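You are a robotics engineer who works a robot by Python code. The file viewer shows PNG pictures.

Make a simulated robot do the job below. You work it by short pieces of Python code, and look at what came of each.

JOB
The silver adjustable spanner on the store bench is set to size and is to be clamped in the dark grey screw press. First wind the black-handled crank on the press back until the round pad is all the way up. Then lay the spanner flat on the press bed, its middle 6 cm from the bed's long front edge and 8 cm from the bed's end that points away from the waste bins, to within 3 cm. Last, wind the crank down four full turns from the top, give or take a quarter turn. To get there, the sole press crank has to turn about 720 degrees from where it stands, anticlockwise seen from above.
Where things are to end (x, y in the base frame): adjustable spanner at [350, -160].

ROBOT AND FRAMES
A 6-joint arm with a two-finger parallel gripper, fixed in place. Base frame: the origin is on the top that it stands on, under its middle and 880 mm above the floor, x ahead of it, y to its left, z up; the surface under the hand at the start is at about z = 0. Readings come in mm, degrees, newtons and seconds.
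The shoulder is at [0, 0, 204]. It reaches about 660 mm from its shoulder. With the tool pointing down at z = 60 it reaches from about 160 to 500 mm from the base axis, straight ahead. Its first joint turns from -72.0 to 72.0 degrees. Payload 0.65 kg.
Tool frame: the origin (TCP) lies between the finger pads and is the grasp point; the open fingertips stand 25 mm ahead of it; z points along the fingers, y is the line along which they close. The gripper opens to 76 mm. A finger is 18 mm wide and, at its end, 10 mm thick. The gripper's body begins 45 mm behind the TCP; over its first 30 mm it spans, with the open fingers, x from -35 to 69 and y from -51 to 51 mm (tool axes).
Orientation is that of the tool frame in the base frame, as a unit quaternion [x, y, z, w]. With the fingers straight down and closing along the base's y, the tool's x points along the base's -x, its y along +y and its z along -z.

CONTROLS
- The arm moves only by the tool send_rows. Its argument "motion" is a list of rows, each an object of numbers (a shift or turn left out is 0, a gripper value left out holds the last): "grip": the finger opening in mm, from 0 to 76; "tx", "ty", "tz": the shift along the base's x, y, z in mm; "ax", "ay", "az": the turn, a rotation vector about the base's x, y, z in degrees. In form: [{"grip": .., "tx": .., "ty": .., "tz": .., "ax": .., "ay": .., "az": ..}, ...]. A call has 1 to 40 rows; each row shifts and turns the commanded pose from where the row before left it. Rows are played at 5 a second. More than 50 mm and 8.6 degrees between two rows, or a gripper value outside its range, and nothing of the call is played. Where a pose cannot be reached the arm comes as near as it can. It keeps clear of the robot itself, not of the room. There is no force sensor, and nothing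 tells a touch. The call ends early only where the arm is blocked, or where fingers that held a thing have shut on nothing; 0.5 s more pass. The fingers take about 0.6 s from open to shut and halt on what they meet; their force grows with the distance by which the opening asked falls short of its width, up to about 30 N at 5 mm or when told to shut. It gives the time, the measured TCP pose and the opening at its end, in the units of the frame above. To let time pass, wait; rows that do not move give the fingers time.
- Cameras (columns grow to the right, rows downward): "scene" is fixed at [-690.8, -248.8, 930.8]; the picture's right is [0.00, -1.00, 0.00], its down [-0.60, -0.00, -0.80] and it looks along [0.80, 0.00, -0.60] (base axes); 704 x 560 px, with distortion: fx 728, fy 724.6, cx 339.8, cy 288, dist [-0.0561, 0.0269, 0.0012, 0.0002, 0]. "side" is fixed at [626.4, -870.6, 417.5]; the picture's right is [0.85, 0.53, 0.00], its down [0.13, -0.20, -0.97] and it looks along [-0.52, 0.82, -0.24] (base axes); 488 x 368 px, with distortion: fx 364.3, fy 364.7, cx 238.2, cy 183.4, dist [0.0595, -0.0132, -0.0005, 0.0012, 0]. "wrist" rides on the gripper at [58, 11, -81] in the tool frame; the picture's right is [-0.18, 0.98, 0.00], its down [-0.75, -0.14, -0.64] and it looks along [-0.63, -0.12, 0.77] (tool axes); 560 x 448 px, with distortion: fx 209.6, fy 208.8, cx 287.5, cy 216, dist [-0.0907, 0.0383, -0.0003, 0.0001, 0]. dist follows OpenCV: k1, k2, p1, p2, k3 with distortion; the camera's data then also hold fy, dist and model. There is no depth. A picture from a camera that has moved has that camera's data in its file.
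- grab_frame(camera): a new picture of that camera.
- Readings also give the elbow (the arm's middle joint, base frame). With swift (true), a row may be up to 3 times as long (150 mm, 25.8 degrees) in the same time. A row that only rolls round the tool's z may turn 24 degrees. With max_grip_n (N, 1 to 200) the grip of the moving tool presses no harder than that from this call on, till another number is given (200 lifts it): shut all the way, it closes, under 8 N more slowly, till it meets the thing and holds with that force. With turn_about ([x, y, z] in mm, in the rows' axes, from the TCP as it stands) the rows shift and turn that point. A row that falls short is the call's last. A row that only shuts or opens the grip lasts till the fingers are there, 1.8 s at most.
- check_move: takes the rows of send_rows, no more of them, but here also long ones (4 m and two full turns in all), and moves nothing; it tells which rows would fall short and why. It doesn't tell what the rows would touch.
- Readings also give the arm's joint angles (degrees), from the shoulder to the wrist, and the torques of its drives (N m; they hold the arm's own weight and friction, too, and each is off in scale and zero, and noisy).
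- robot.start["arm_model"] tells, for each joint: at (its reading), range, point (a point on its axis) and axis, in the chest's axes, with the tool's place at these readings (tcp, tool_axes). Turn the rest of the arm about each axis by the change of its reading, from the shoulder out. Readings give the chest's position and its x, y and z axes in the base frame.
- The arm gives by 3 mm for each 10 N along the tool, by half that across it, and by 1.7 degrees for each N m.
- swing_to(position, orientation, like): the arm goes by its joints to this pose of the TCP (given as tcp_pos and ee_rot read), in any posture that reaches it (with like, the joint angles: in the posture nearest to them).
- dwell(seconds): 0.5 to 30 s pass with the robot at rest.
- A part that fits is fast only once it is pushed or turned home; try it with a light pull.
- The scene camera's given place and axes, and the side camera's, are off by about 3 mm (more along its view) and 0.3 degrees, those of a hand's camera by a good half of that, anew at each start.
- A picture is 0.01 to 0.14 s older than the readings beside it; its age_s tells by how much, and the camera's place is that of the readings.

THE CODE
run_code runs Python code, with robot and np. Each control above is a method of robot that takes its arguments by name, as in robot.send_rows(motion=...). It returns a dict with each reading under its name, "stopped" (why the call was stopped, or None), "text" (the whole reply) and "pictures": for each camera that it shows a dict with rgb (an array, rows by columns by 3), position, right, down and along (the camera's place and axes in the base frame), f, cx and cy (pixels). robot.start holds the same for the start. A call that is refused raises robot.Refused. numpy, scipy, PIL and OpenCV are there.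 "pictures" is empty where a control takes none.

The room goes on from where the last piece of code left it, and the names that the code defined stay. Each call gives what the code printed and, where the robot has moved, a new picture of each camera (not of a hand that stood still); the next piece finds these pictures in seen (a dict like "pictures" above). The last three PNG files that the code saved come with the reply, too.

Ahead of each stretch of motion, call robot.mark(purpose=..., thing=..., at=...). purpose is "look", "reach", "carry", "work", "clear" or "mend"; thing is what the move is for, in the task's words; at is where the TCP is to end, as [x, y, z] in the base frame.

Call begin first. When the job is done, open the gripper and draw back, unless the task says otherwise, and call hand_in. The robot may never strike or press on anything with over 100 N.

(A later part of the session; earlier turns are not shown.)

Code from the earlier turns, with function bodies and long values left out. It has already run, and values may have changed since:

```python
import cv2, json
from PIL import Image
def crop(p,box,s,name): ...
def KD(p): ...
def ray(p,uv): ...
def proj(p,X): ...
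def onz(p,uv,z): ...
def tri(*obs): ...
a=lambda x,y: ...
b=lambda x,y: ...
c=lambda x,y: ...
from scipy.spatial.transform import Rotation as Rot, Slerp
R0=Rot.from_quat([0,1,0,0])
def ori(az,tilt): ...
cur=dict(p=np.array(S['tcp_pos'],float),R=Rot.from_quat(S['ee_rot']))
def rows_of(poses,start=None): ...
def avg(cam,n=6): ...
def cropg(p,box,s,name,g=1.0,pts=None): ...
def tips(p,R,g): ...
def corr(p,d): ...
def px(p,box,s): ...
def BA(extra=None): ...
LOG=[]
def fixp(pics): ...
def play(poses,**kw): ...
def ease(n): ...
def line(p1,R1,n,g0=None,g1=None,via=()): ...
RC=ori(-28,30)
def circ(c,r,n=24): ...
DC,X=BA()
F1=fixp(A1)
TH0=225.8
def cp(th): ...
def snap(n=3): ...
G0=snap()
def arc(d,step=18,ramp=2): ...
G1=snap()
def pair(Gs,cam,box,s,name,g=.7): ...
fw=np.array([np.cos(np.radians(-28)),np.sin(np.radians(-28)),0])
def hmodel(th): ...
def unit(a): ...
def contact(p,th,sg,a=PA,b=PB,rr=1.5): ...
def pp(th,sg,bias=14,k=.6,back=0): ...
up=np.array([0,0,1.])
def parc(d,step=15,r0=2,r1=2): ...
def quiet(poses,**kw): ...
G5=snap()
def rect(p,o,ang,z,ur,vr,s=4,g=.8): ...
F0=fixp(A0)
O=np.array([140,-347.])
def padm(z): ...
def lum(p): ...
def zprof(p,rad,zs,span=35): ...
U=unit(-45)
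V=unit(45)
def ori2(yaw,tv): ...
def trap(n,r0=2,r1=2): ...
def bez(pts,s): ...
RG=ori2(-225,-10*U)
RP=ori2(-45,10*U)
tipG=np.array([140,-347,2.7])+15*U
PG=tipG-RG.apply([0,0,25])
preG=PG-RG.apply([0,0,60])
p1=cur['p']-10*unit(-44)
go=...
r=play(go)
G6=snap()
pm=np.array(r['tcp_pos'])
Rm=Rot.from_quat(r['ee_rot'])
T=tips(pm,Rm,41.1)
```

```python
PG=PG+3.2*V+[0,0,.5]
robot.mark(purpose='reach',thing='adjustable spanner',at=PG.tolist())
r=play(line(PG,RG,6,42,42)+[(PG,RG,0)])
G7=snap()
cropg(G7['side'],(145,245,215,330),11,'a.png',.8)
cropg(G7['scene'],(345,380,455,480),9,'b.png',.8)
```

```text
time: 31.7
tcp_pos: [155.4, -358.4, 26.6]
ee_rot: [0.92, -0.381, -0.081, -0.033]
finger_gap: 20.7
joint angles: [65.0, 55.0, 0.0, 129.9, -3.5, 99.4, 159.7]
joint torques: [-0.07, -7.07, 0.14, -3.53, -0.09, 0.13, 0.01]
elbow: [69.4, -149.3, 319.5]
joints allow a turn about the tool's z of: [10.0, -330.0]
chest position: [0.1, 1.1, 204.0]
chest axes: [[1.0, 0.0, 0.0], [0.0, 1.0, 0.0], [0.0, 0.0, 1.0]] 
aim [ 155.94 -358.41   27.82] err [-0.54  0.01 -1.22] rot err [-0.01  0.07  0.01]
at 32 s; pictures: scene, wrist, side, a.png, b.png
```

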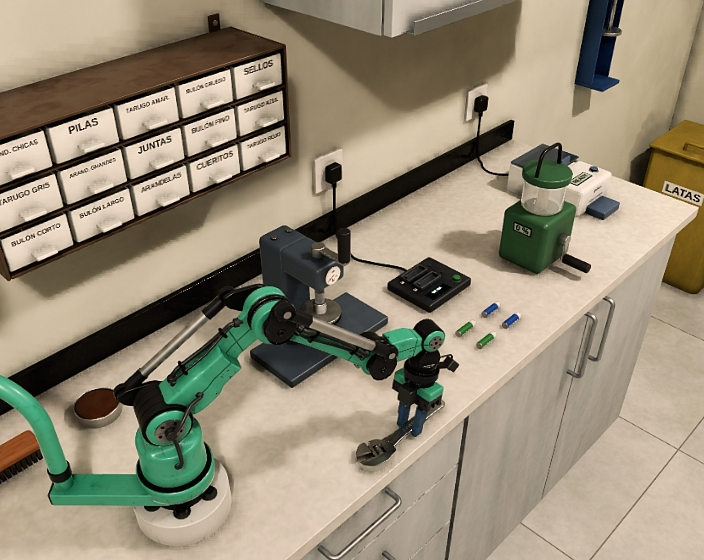

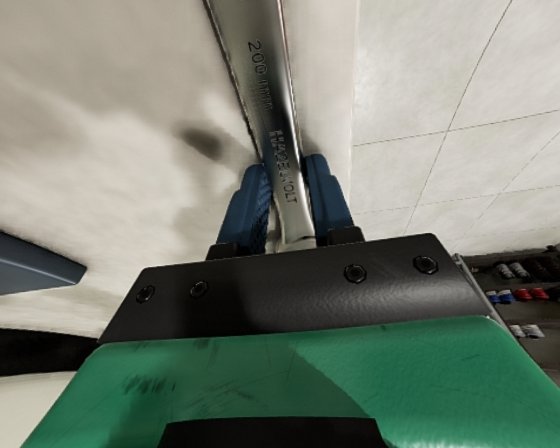

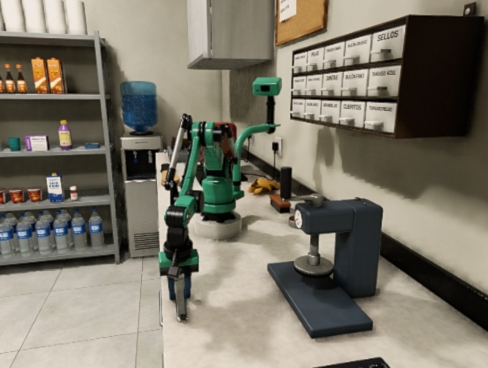

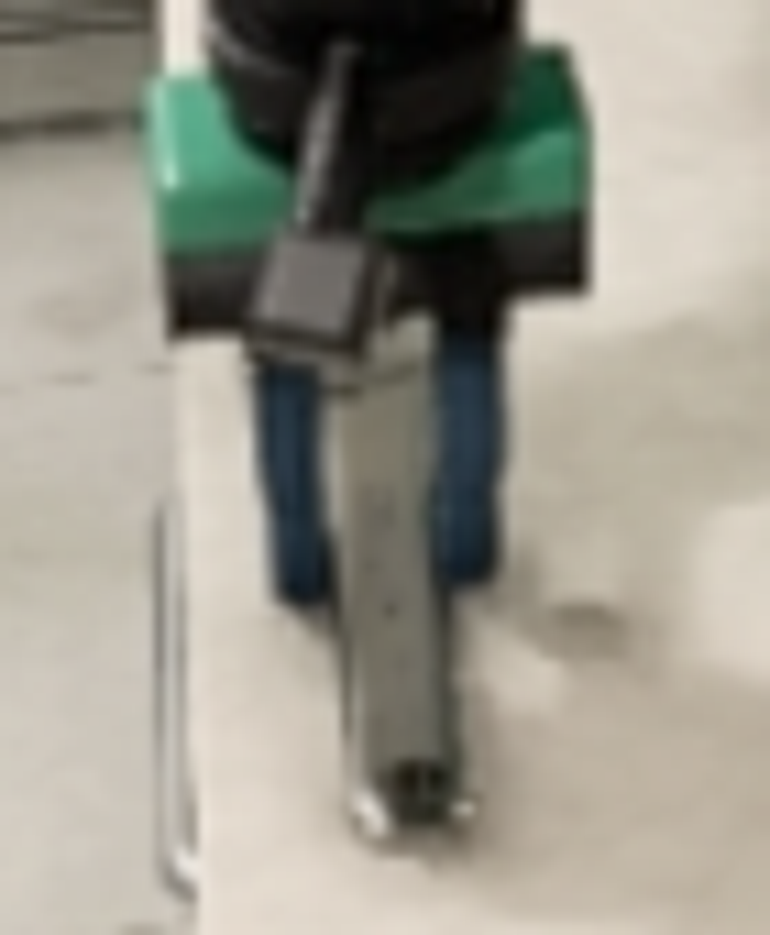

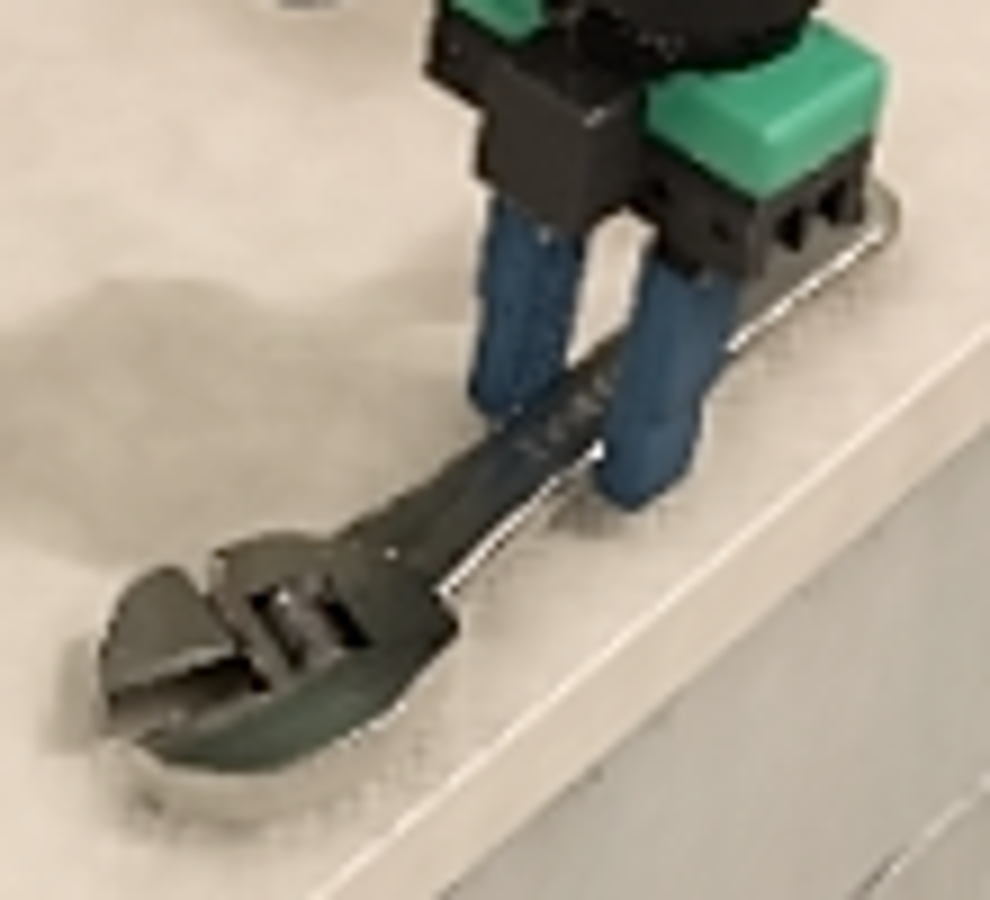

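```python
FL=np.array([250.6,-153.6,0])
tipP=FL+59*U+61*V+[0,0,14.8+3.2]; PP=tipP-RP.apply([0,0,25])
robot.mark(purpose='carry',thing='adjustable spanner',at=PP.tolist())
r=play(line(PG+[0,0,34]+14*V,RG,5,via=[PG+[0,0,28]]))
G8=snap()
def spm(p,R):
    pts=np.array([[140,-347,0]+u*U+v*V+[0,0,z] for u,v,z in [(-62,0,13.3),(91,1,7),(-104,3,13),(-98,15,13),(-72,30,13),(-40,-17,13),(101,1,7)]])
    return p+(R*RG.inv()).apply(pts-PG)
cropg(G8['side'],(145,225,225,320),10,'a.png',.8,spm(cur['p'],cur['R']))
cropg(G8['scene'],(335,360,455,470),9,'b.png',.8,spm(cur['p'],cur['R']))
pair([G7,G8],'wrist',(190,0,370,270),3,'c.png')
```

```text
time: 33.0
tcp_pos: [165.3, -348.1, 61.3]
ee_rot: [0.92, -0.382, -0.079, -0.032]
finger_gap: 20.7
joint angles: [63.2, 47.8, 0.0, 124.8, -3.2, 99.3, 161.6]
joint torques: [-0.2, -7.51, -0.09, -3.82, -0.08, 0.25, 0.05]
elbow: [67.9, -131.2, 341.1]
joints allow a turn about the tool's z of: [10.0, -330.0]
chest position: [0.1, 1.1, 204.0]
chest axes: [[1.0, 0.0, 0.0], [0.0, 1.0, 0.0], [0.0, 0.0, 1.0]] 
aim [ 165.84 -348.51   61.82] err [-0.54  0.41 -0.52] rot err [-0.21 -0.1  -0.09]
at 33 s; pictures: scene, wrist, side, a.png, b.png, c.png
```

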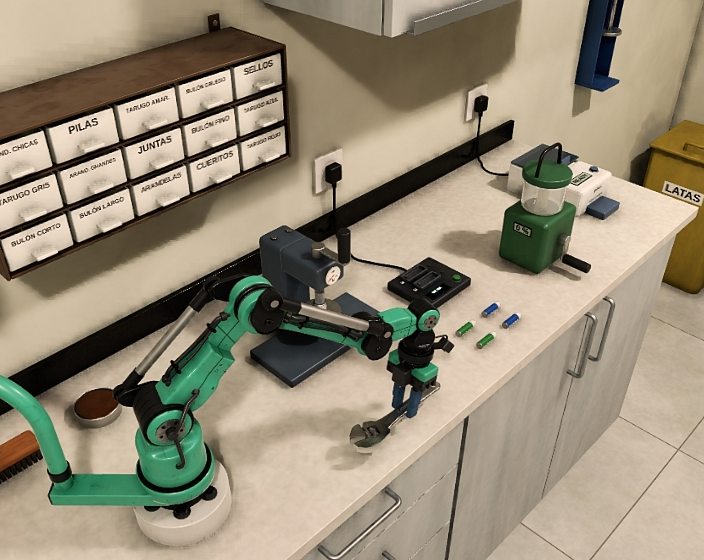

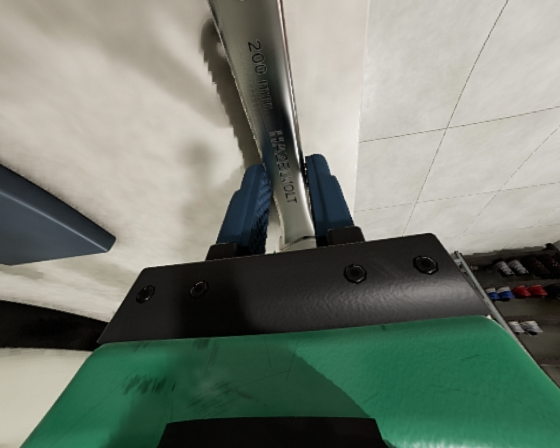

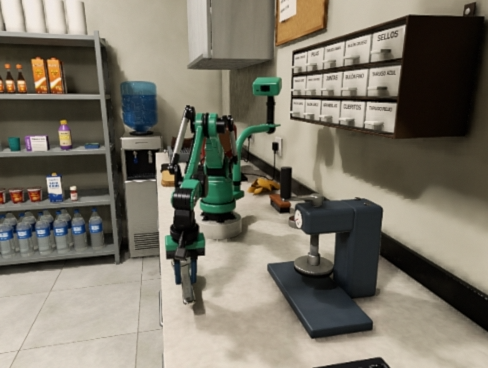

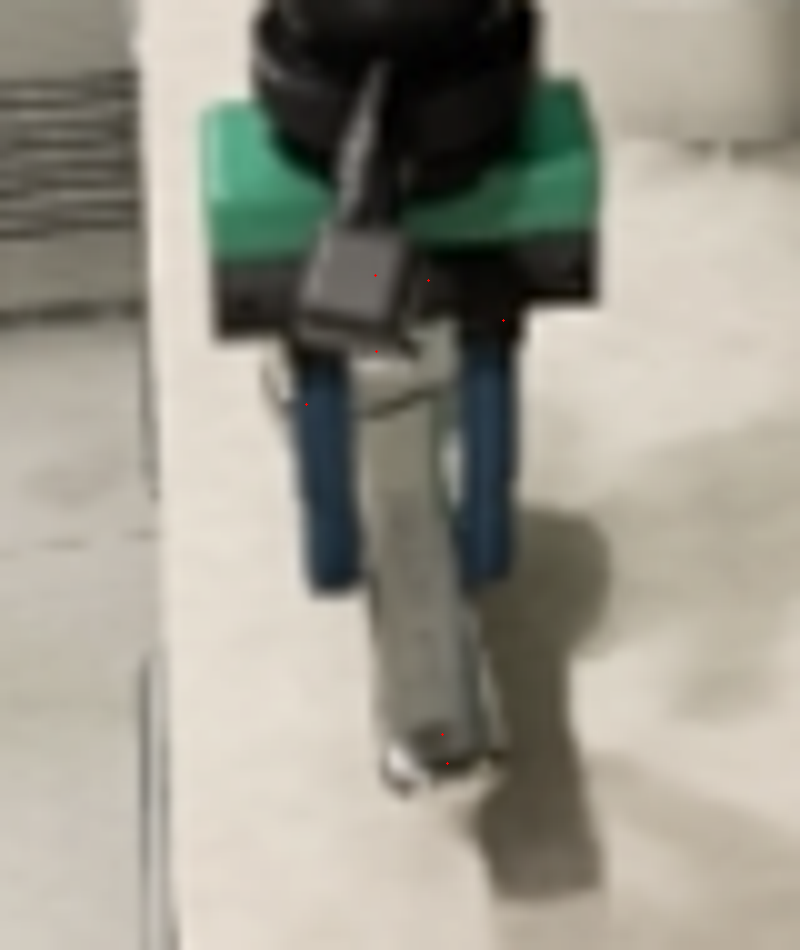

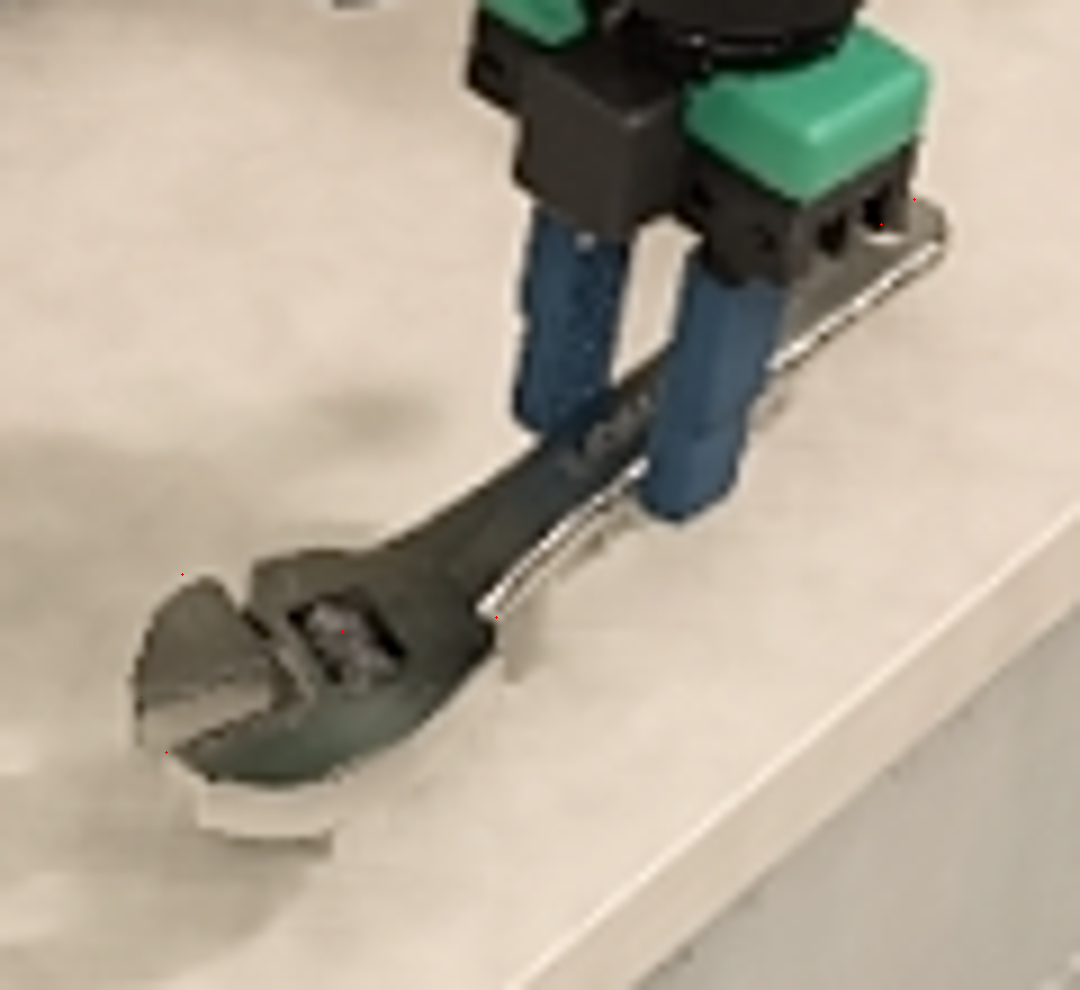

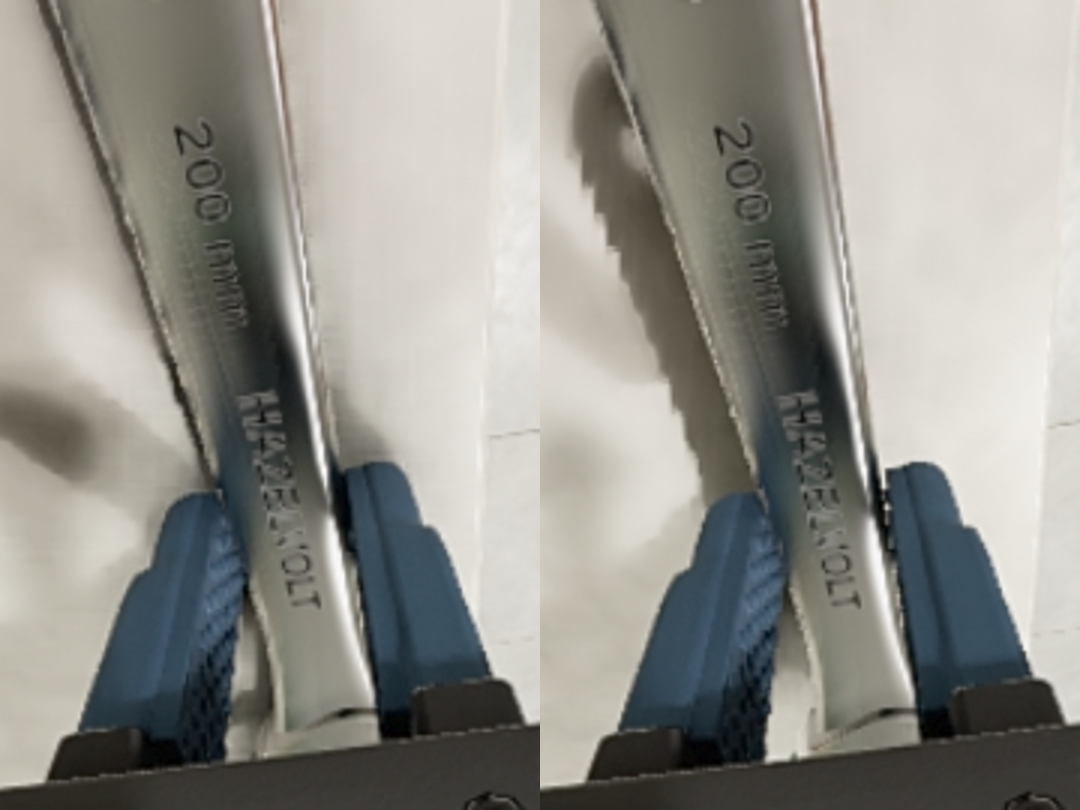

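```python
pa=cur['p'].copy(); pb=PP-35*U-30*V+[0,0,17]
go=[(bez([pa,pa+130*V-55*U,pb-50*V-25*U,pb],s),ori(-225+155*s,10)) for s in trap(21,2,2)]
ins=[(bez([pb,pb+20*V+10*U,PP+[0,0,20],PP+[0,0,8]],s),ori(-70+25*min(1,s*1.2),10)) for s in ease(8)]
ck=robot.check_move(motion=rows_of(go+ins+[(PP,RP)]))['text']; print(ck,PP)
if ck.startswith('every'):
    r=play(go)
    G9=snap()
    cropg(G9['side'],(210,170,360,320),7,'a.png',.7,spm(cur['p'],cur['R']))
    cropg(G9['scene'],(220,270,390,410),6,'b.png',.7,spm(cur['p'],cur['R']))
    pair([G8,G9],'wrist',(190,0,370,270),3,'c.png')
```

```text
every row is in reach [ 332.38 -149.12   42.62]
time: 37.5
tcp_pos: [285.7, -145.0, 58.6]
ee_rot: [0.572, 0.816, -0.049, 0.073]
finger_gap: 20.7
joint angles: [23.4, 24.9, 0.0, 144.5, -7.2, 83.0, 47.2]
joint torques: [-0.1, -5.71, -0.04, -3.16, -0.18, -0.19, 0.02]
elbow: [76.8, -35.3, 385.1]
joints allow a turn about the tool's z of: [120.0, -220.0]
chest position: [0.1, 1.1, 204.0]
chest axes: [[1.0, 0.0, 0.0], [0.0, 1.0, 0.0], [0.0, 0.0, 1.0]] 
aim [ 286.42 -145.58   59.62] err [-0.72  0.58 -1.02] rot err [-0.01 -0.22 -0.04]
at 38 s; pictures: scene, wrist, side, a.png, b.png, c.png
```

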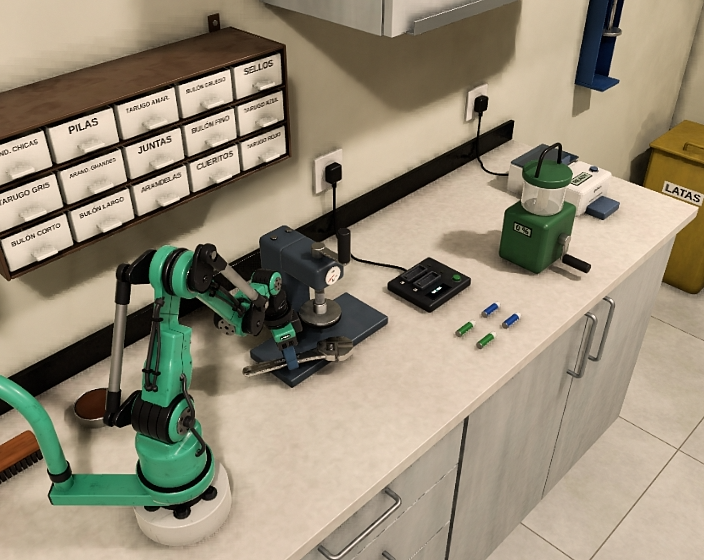

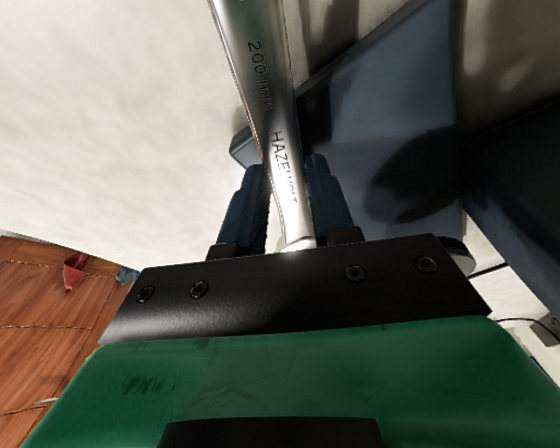

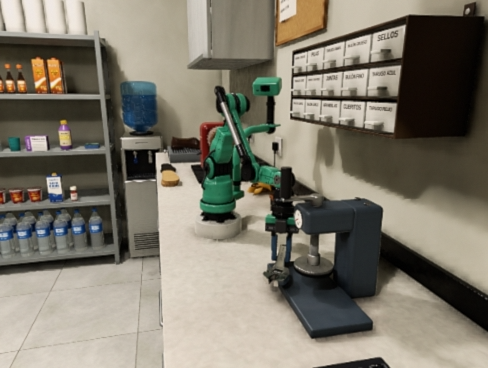

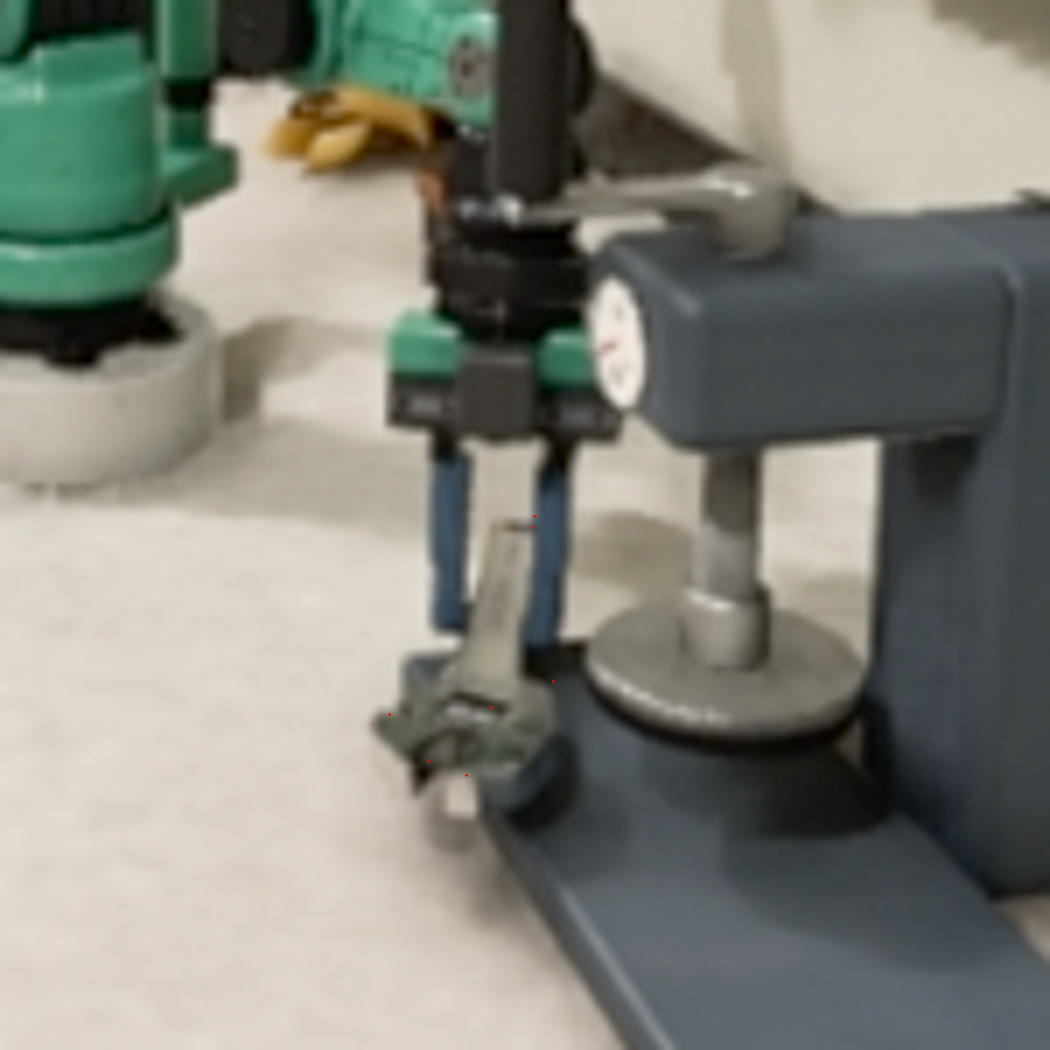

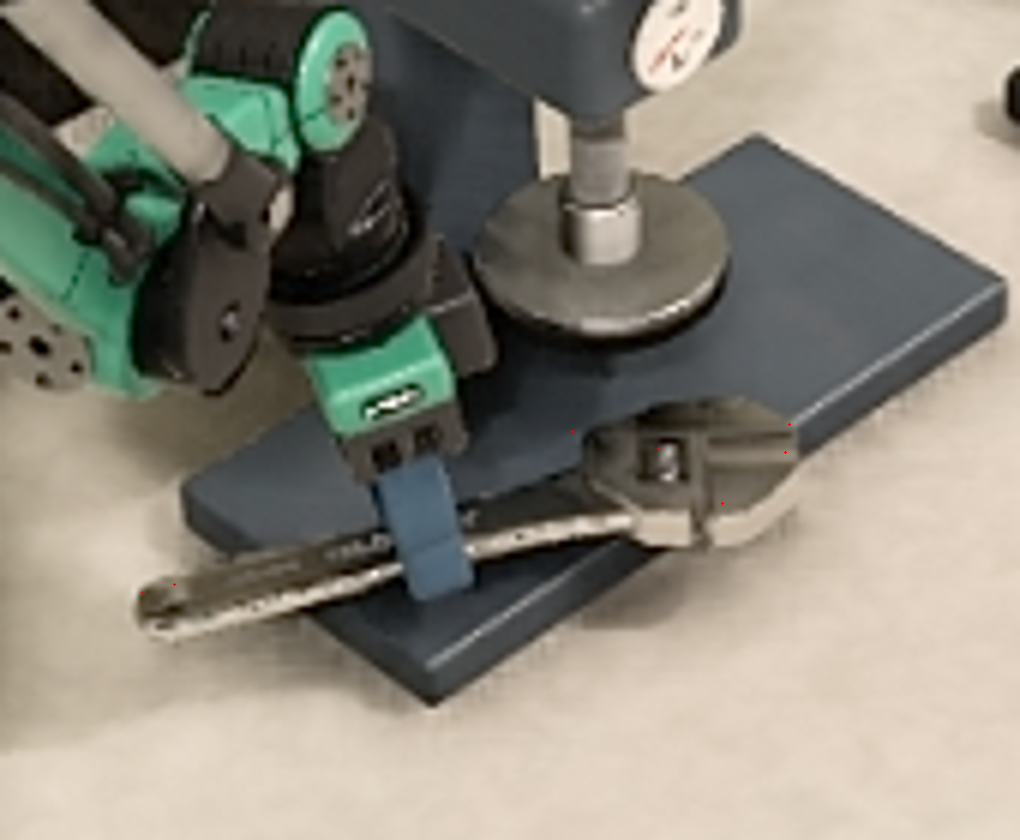

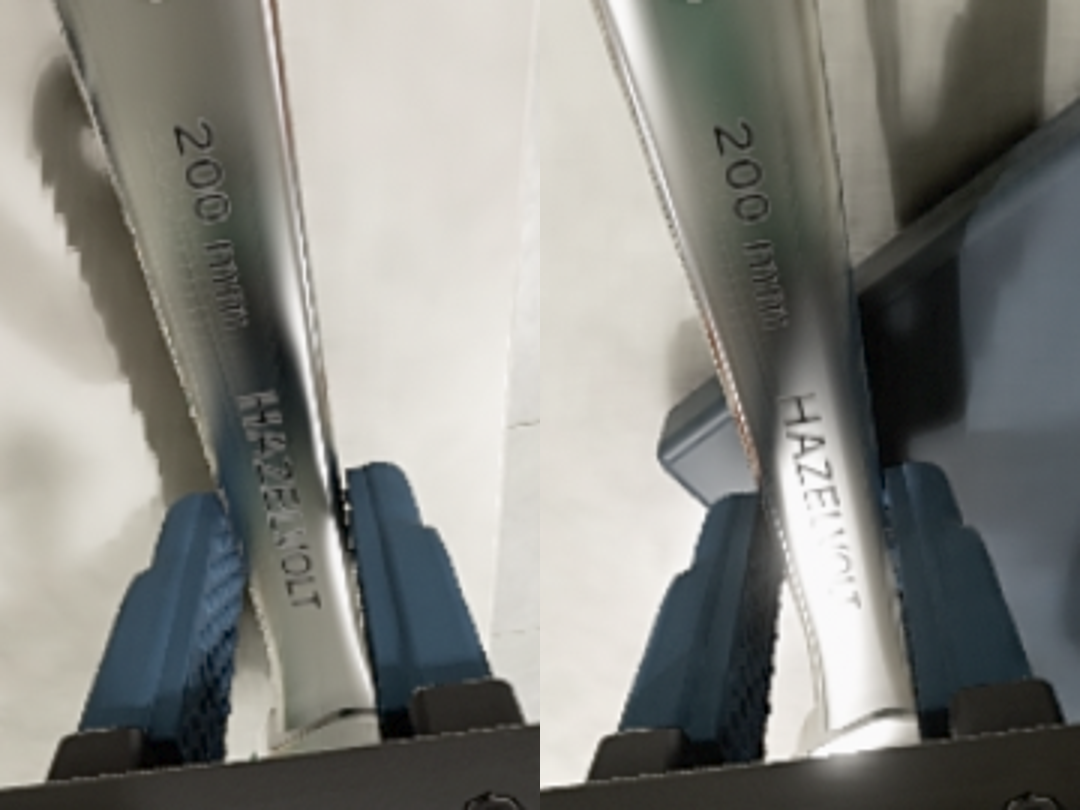

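```python
robot.mark(purpose='carry',thing='adjustable spanner',at=PP.tolist())
r=play(ins+[(PP+[0,0,4],RP),(PP+[0,0,1.5],RP),(PP,RP)])
G10=snap()
cropg(G10['side'],(240,190,380,330),7,'a.png',.6,spm(cur['p'],cur['R']))
cropg(G10['scene'],(230,250,390,400),6,'b.png',.6,spm(cur['p'],cur['R']))
pair([G7,G10],'wrist',(190,0,370,270),3,'c.png',.5)
```

```text
time: 39.9
tcp_pos: [331.5, -150.5, 46.3]
ee_rot: [0.382, 0.92, -0.032, 0.081]
finger_gap: 20.7
joint angles: [22.6, 34.9, 0.0, 142.3, -3.9, 80.6, 22.9]
joint torques: [-0.43, -4.48, 0.09, -1.17, 0.07, 0.16, -0.19]
elbow: [100.5, -43.1, 366.5]
joints allow a turn about the tool's z of: [150.0, -190.0]
chest position: [0.1, 1.1, 204.0]
chest axes: [[1.0, 0.0, 0.0001], [0.0, 1.0, -0.0001], [-0.0001, 0.0001, 1.0]] 
aim [ 332.38 -149.12   42.62] err [-0.88 -1.38  3.68] rot err [ 0.13 -0.12 -0.08]
at 40 s; pictures: scene, wrist, side, a.png, b.png, c.png
```

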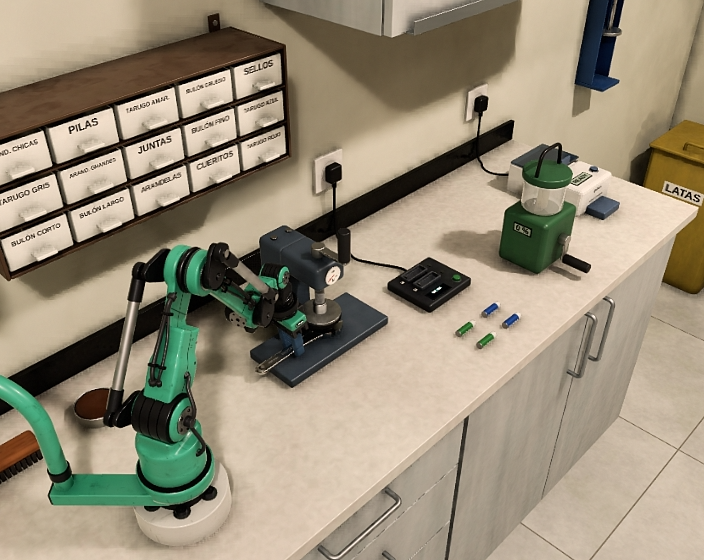

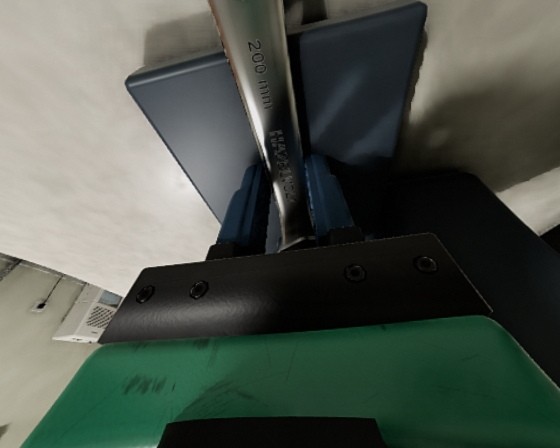

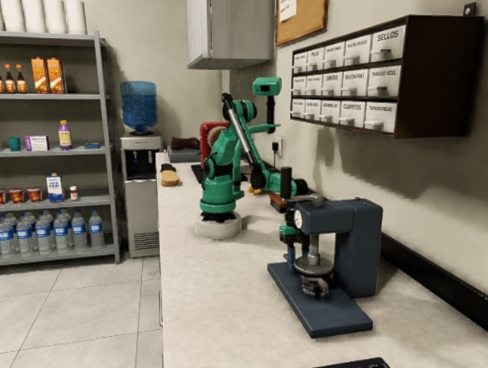

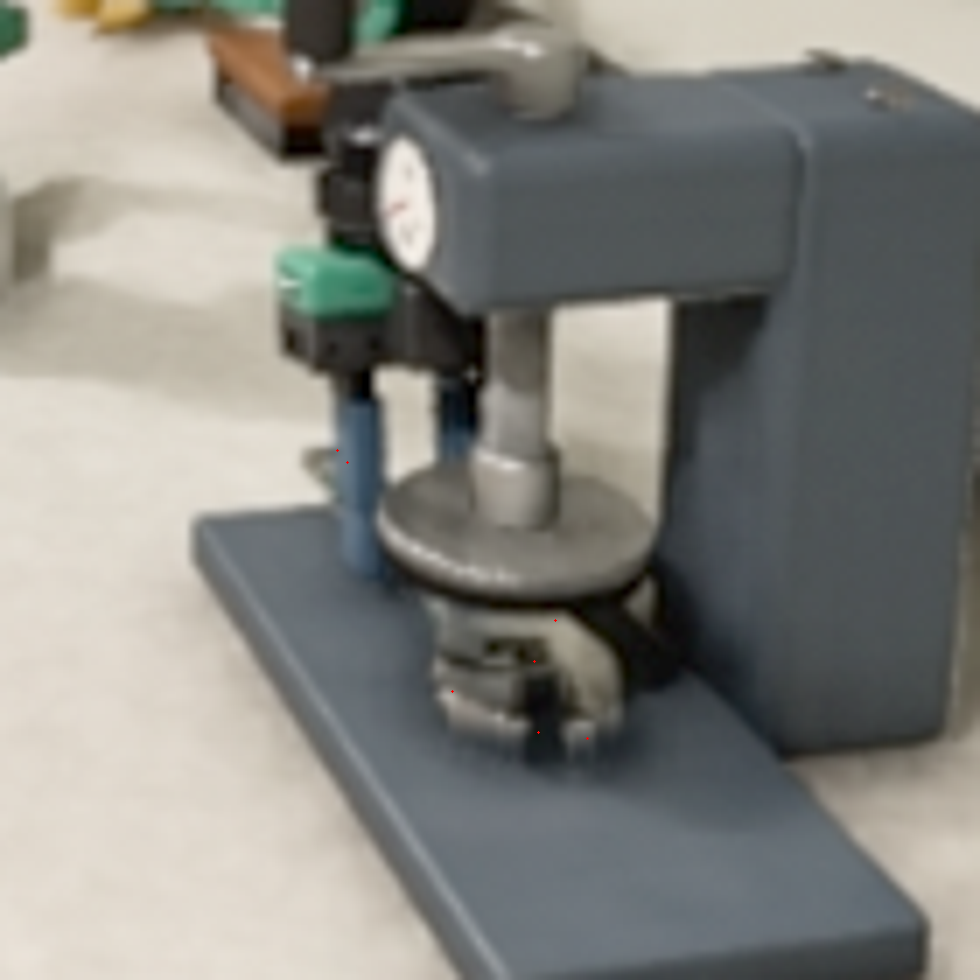

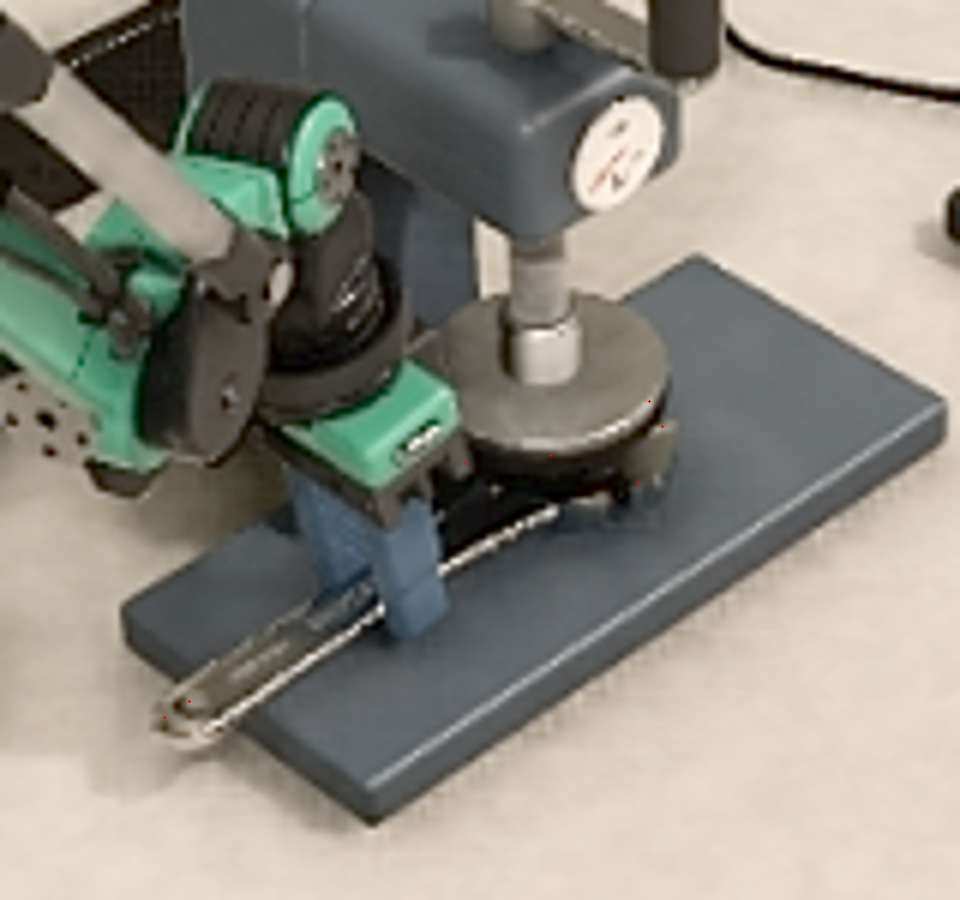

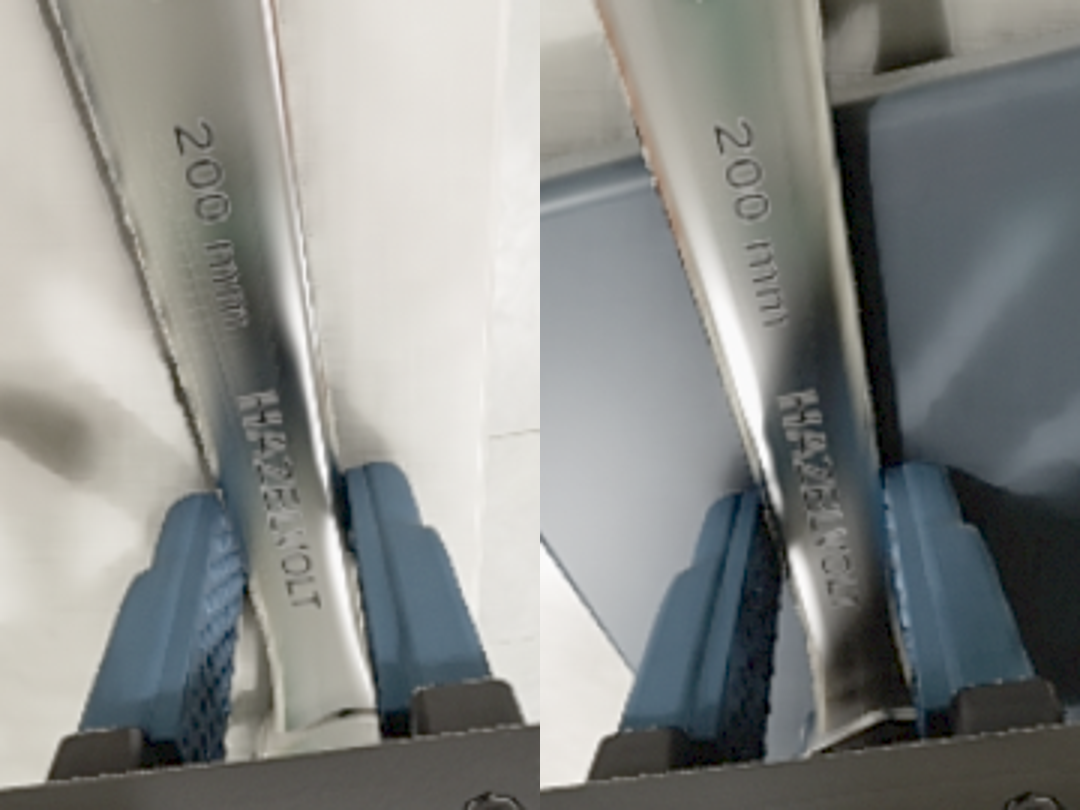

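```python
def bedm(z): return np.array([FL+u*U+v*V+[0,0,z] for u,v in [(u,0) for u in range(0,261,10)]+[(0,v) for v in range(0,121,10)]+[(u,117) for u in range(0,261,10)]+[(258,v) for v in range(0,121,10)]])
BM=np.vstack([bedm(0),bedm(16)])
cropg(G7['wrist'],(0,225,100,305),10,'a.png',.5,BM)
cropg(G5['side'],(290,295,385,345),11,'b.png',.5,BM)
cropg(G5['scene'],(242,325,342,395),10,'c.png',.5,BM)
```

```text
Traceback (most recent call last):
  File "code29", line 4, in <module>
    cropg(G7['wrist'],(0,225,100,305),10,'a.png',.5,BM)
    ~~~~~^^^^^^^^^^^^^^^^^^^^^^^^^^^^^^^^^^^^^^^^^^^^^^
  File "code4", line 11, in cropg
    cv2.circle(im,(int(round((u+.5-box[0])*s)),int(round((v+.5-box[1])*s))),1,(255,0,0),-1)
    ~~~~~~~~~~^^^^^^^^^^^^^^^^^^^^^^^^^^^^^^^^^^^^^^^^^^^^^^^^^^^^^^^^^^^^^^^^^^^^^^^^^^^^^
cv2.error: OpenCV(4.12.0) :-1: error: (-5:Bad argument) in function 'circle'
> Overload resolution failed:
>  - Can't parse 'center'. Sequence item with index 0 has a wrong type
>  - Can't parse 'center'. Sequence item with index 0 has a wrong type
at 40 s; pictures: none, as the robot has not moved
```

```python
def cropg(p,box,s,name,g=1.0,pts=None):
    im=(255*(p['rgb']/255.)**g).astype(np.uint8)
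    im=Image.fromarray(im).crop(box); im=np.array(im.resize((im.width*s,im.height*s),Image.BICUBIC))
    if pts is not None:
        pts=np.array([q for q in pts if (q-p['position'])@p['along']>10])
        for u,v in proj(p,pts):
            if abs(u)<2000 and abs(v)<2000: cv2.circle(im,(int(round((u+.5-box[0])*s)),int(round((v+.5-box[1])*s))),2,(255,0,0),-1)
    Image.fromarray(im).save(name)
cropg(G7['wrist'],(0,225,100,305),10,'a.png',.5,BM)
cropg(G5['side'],(290,295,385,345),11,'b.png',.5,BM)
cropg(G5['scene'],(242,325,342,395),10,'c.png',.5,BM)
```

```text
at 40 s; pictures: a.png, b.png, c.png
```

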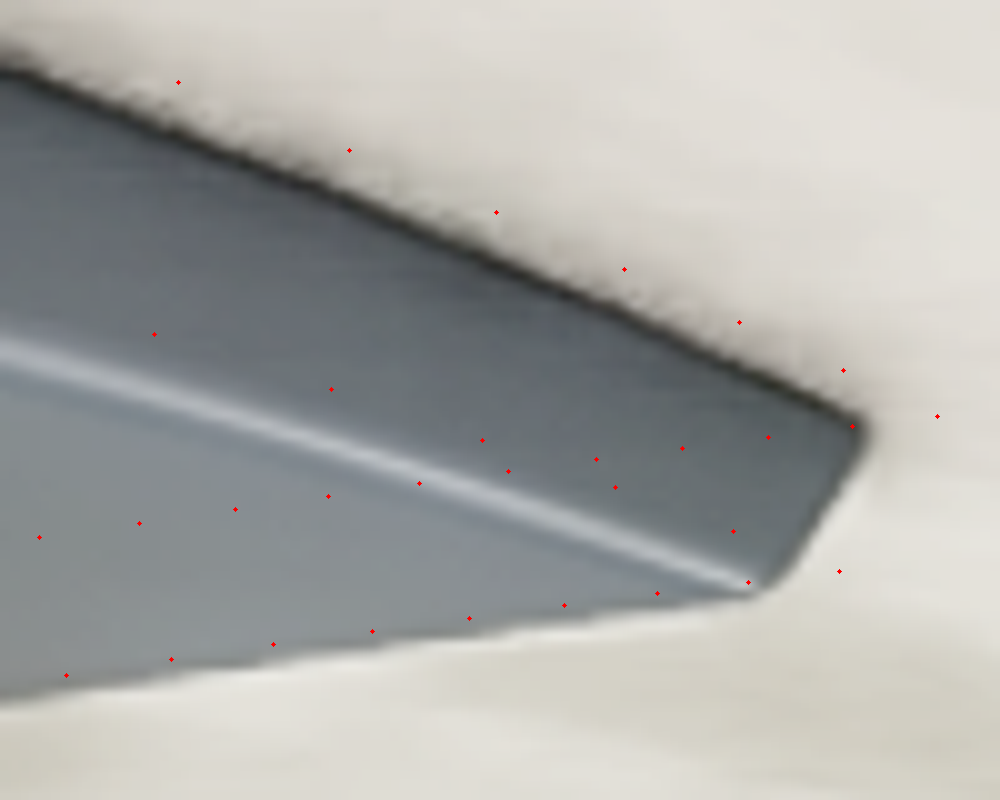

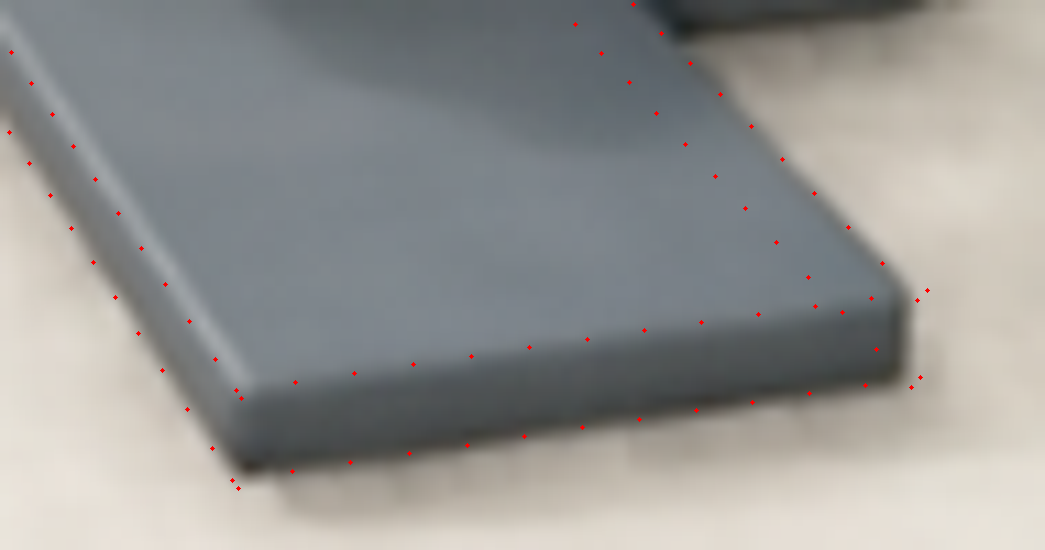

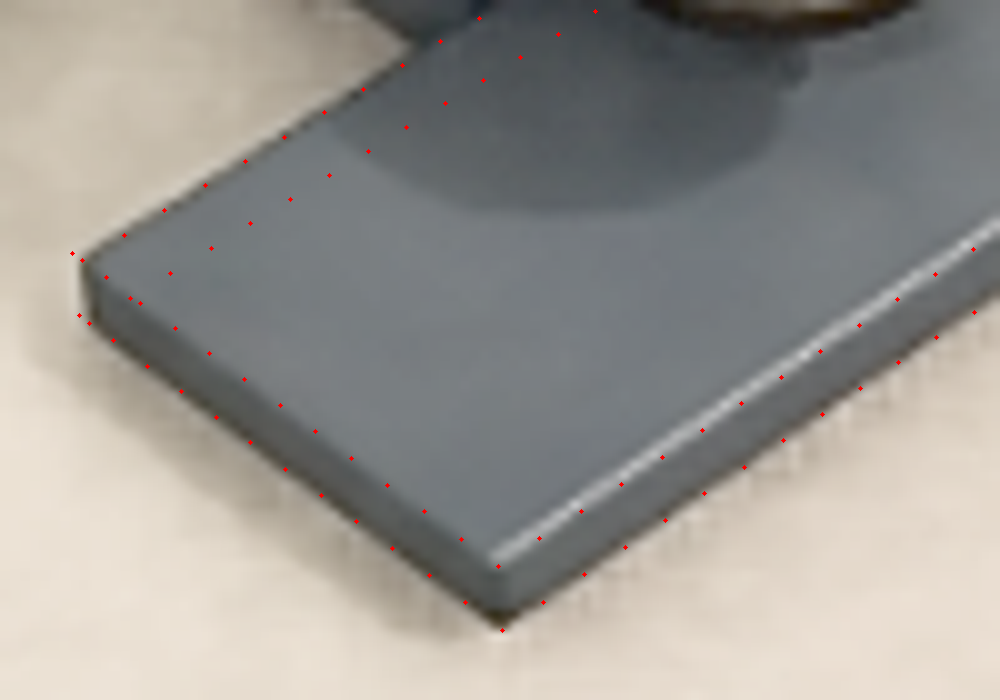

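```python
p1=PP+[0,0,3.0]
robot.mark(purpose='clear',thing='adjustable spanner',at=(p1-RP.apply([0,0,30])).tolist())
r=quiet([(p1,RP,0),(p1,RP,36),(p1-RP.apply([0,0,8]),RP,36),(p1-RP.apply([0,0,30]),RP,36)]); print(r['stopped'],r['finger_gap'])
G11=snap()
Image.fromarray(np.vstack([rect(G11['scene'],FL,-45,28,(-50,200),(-10,110),g=.5),rect(G11['wrist'],FL,-45,27,(-50,200),(-10,110),g=.5)])).save('a.png')
```

```text
None 35.5
at 42 s; pictures: scene, wrist, side, a.png
```

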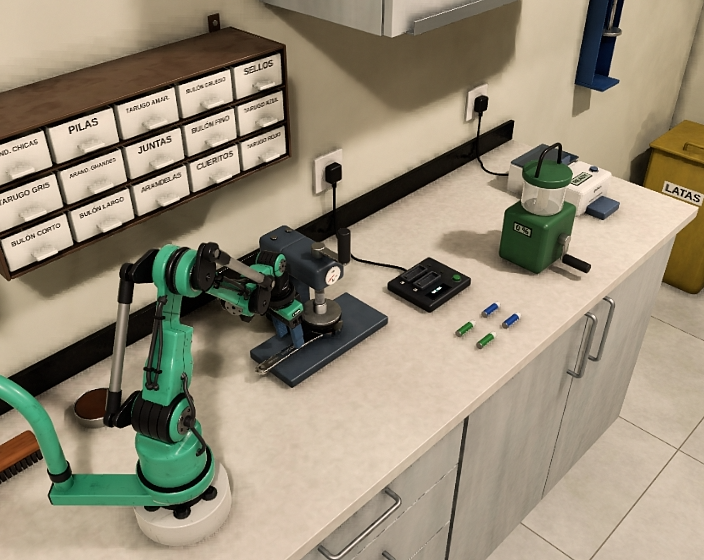

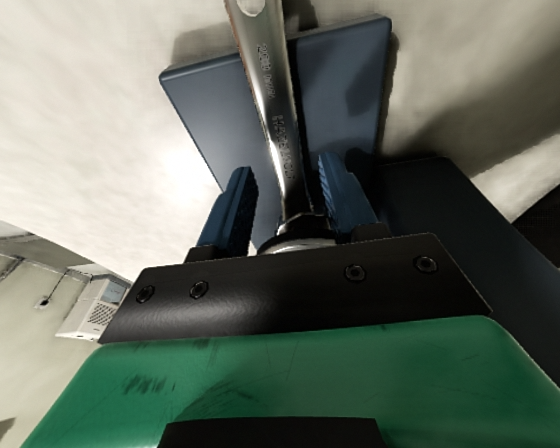

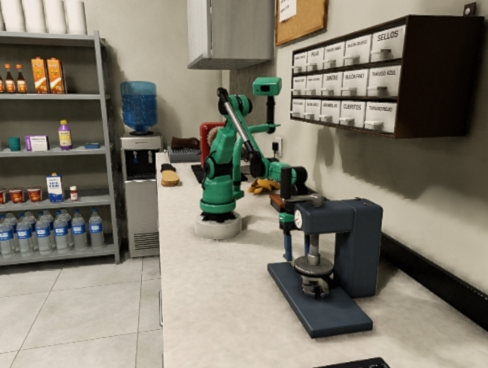

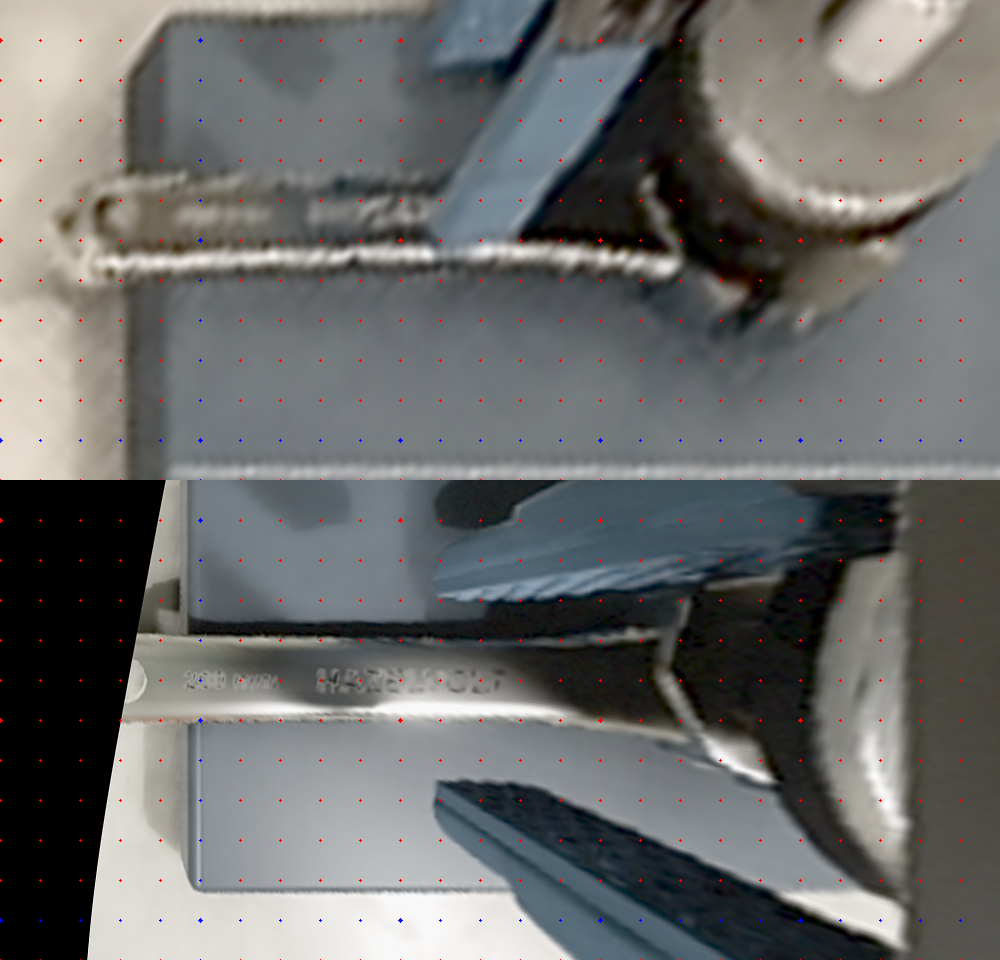

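```python
TH=TH0
q=pp(TH,-1,back=9); pa=cur['p'].copy()
sl=Slerp([0,1],Rot.concatenate([RP,RC]))
pts=[pa,pa-35*U+[0,0,150],pa-45*U-40*V+[0,0,290],q+[0,0,85],q+[0,0,10]]
go=[(bez(pts,s),sl(min(1,s*1.4)),max(0,36*(1-s*2.5))) for s in trap(17,3,1)]
for g in go: print(g[0],round((g[0]-FL)@U),round((g[0]-FL)@V),np.linalg.norm((g[0]+8*fw-cp(TH))[:2]).round())
go+=[(pp(TH,-1,back=7),RC),(pp(TH,-1,back=2),RC)]
ck=robot.check_move(motion=rows_of(go))['text']; print(ck,max(np.linalg.norm([x['tx'],x['ty'],x['tz']]) for x in rows_of(go)))
```

```text
[ 327.03 -143.86   85.15] 47 61 102.0
[ 323.65 -141.2   104.95] 43 60 104.0
[ 318.66 -138.53  134.06] 37 59 108.0
[ 312.61 -137.62  171.24] 33 55 109.0
[ 307.82 -139.89  205.86] 31 50 108.0
[ 304.75 -145.38  237.29] 32 44 104.0
[ 303.69 -153.97  264.96] 38 37 96.0
[ 304.78 -165.4   288.42] 47 30 85.0
[ 307.98 -179.24  307.3 ] 59 22 70.0
[ 313.11 -194.93  321.32] 73 15 54.0
[ 319.83 -211.74  330.28] 90 8 36.0
[ 327.62 -228.79  334.12] 108 1 17.0
[ 335.82 -245.08  332.81] 125 -4 4.0
[ 343.6  -259.42  326.47] 141 -9 18.0
[ 349.97 -270.48  315.27] 153 -12 31.0
[ 353.78 -276.79  299.49] 160 -14 38.0
[ 354.32 -277.65  290.  ] 161 -14 39.0
every row is in reach 37.674577595508616
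at 42 s; pictures: scene, wrist, side
```

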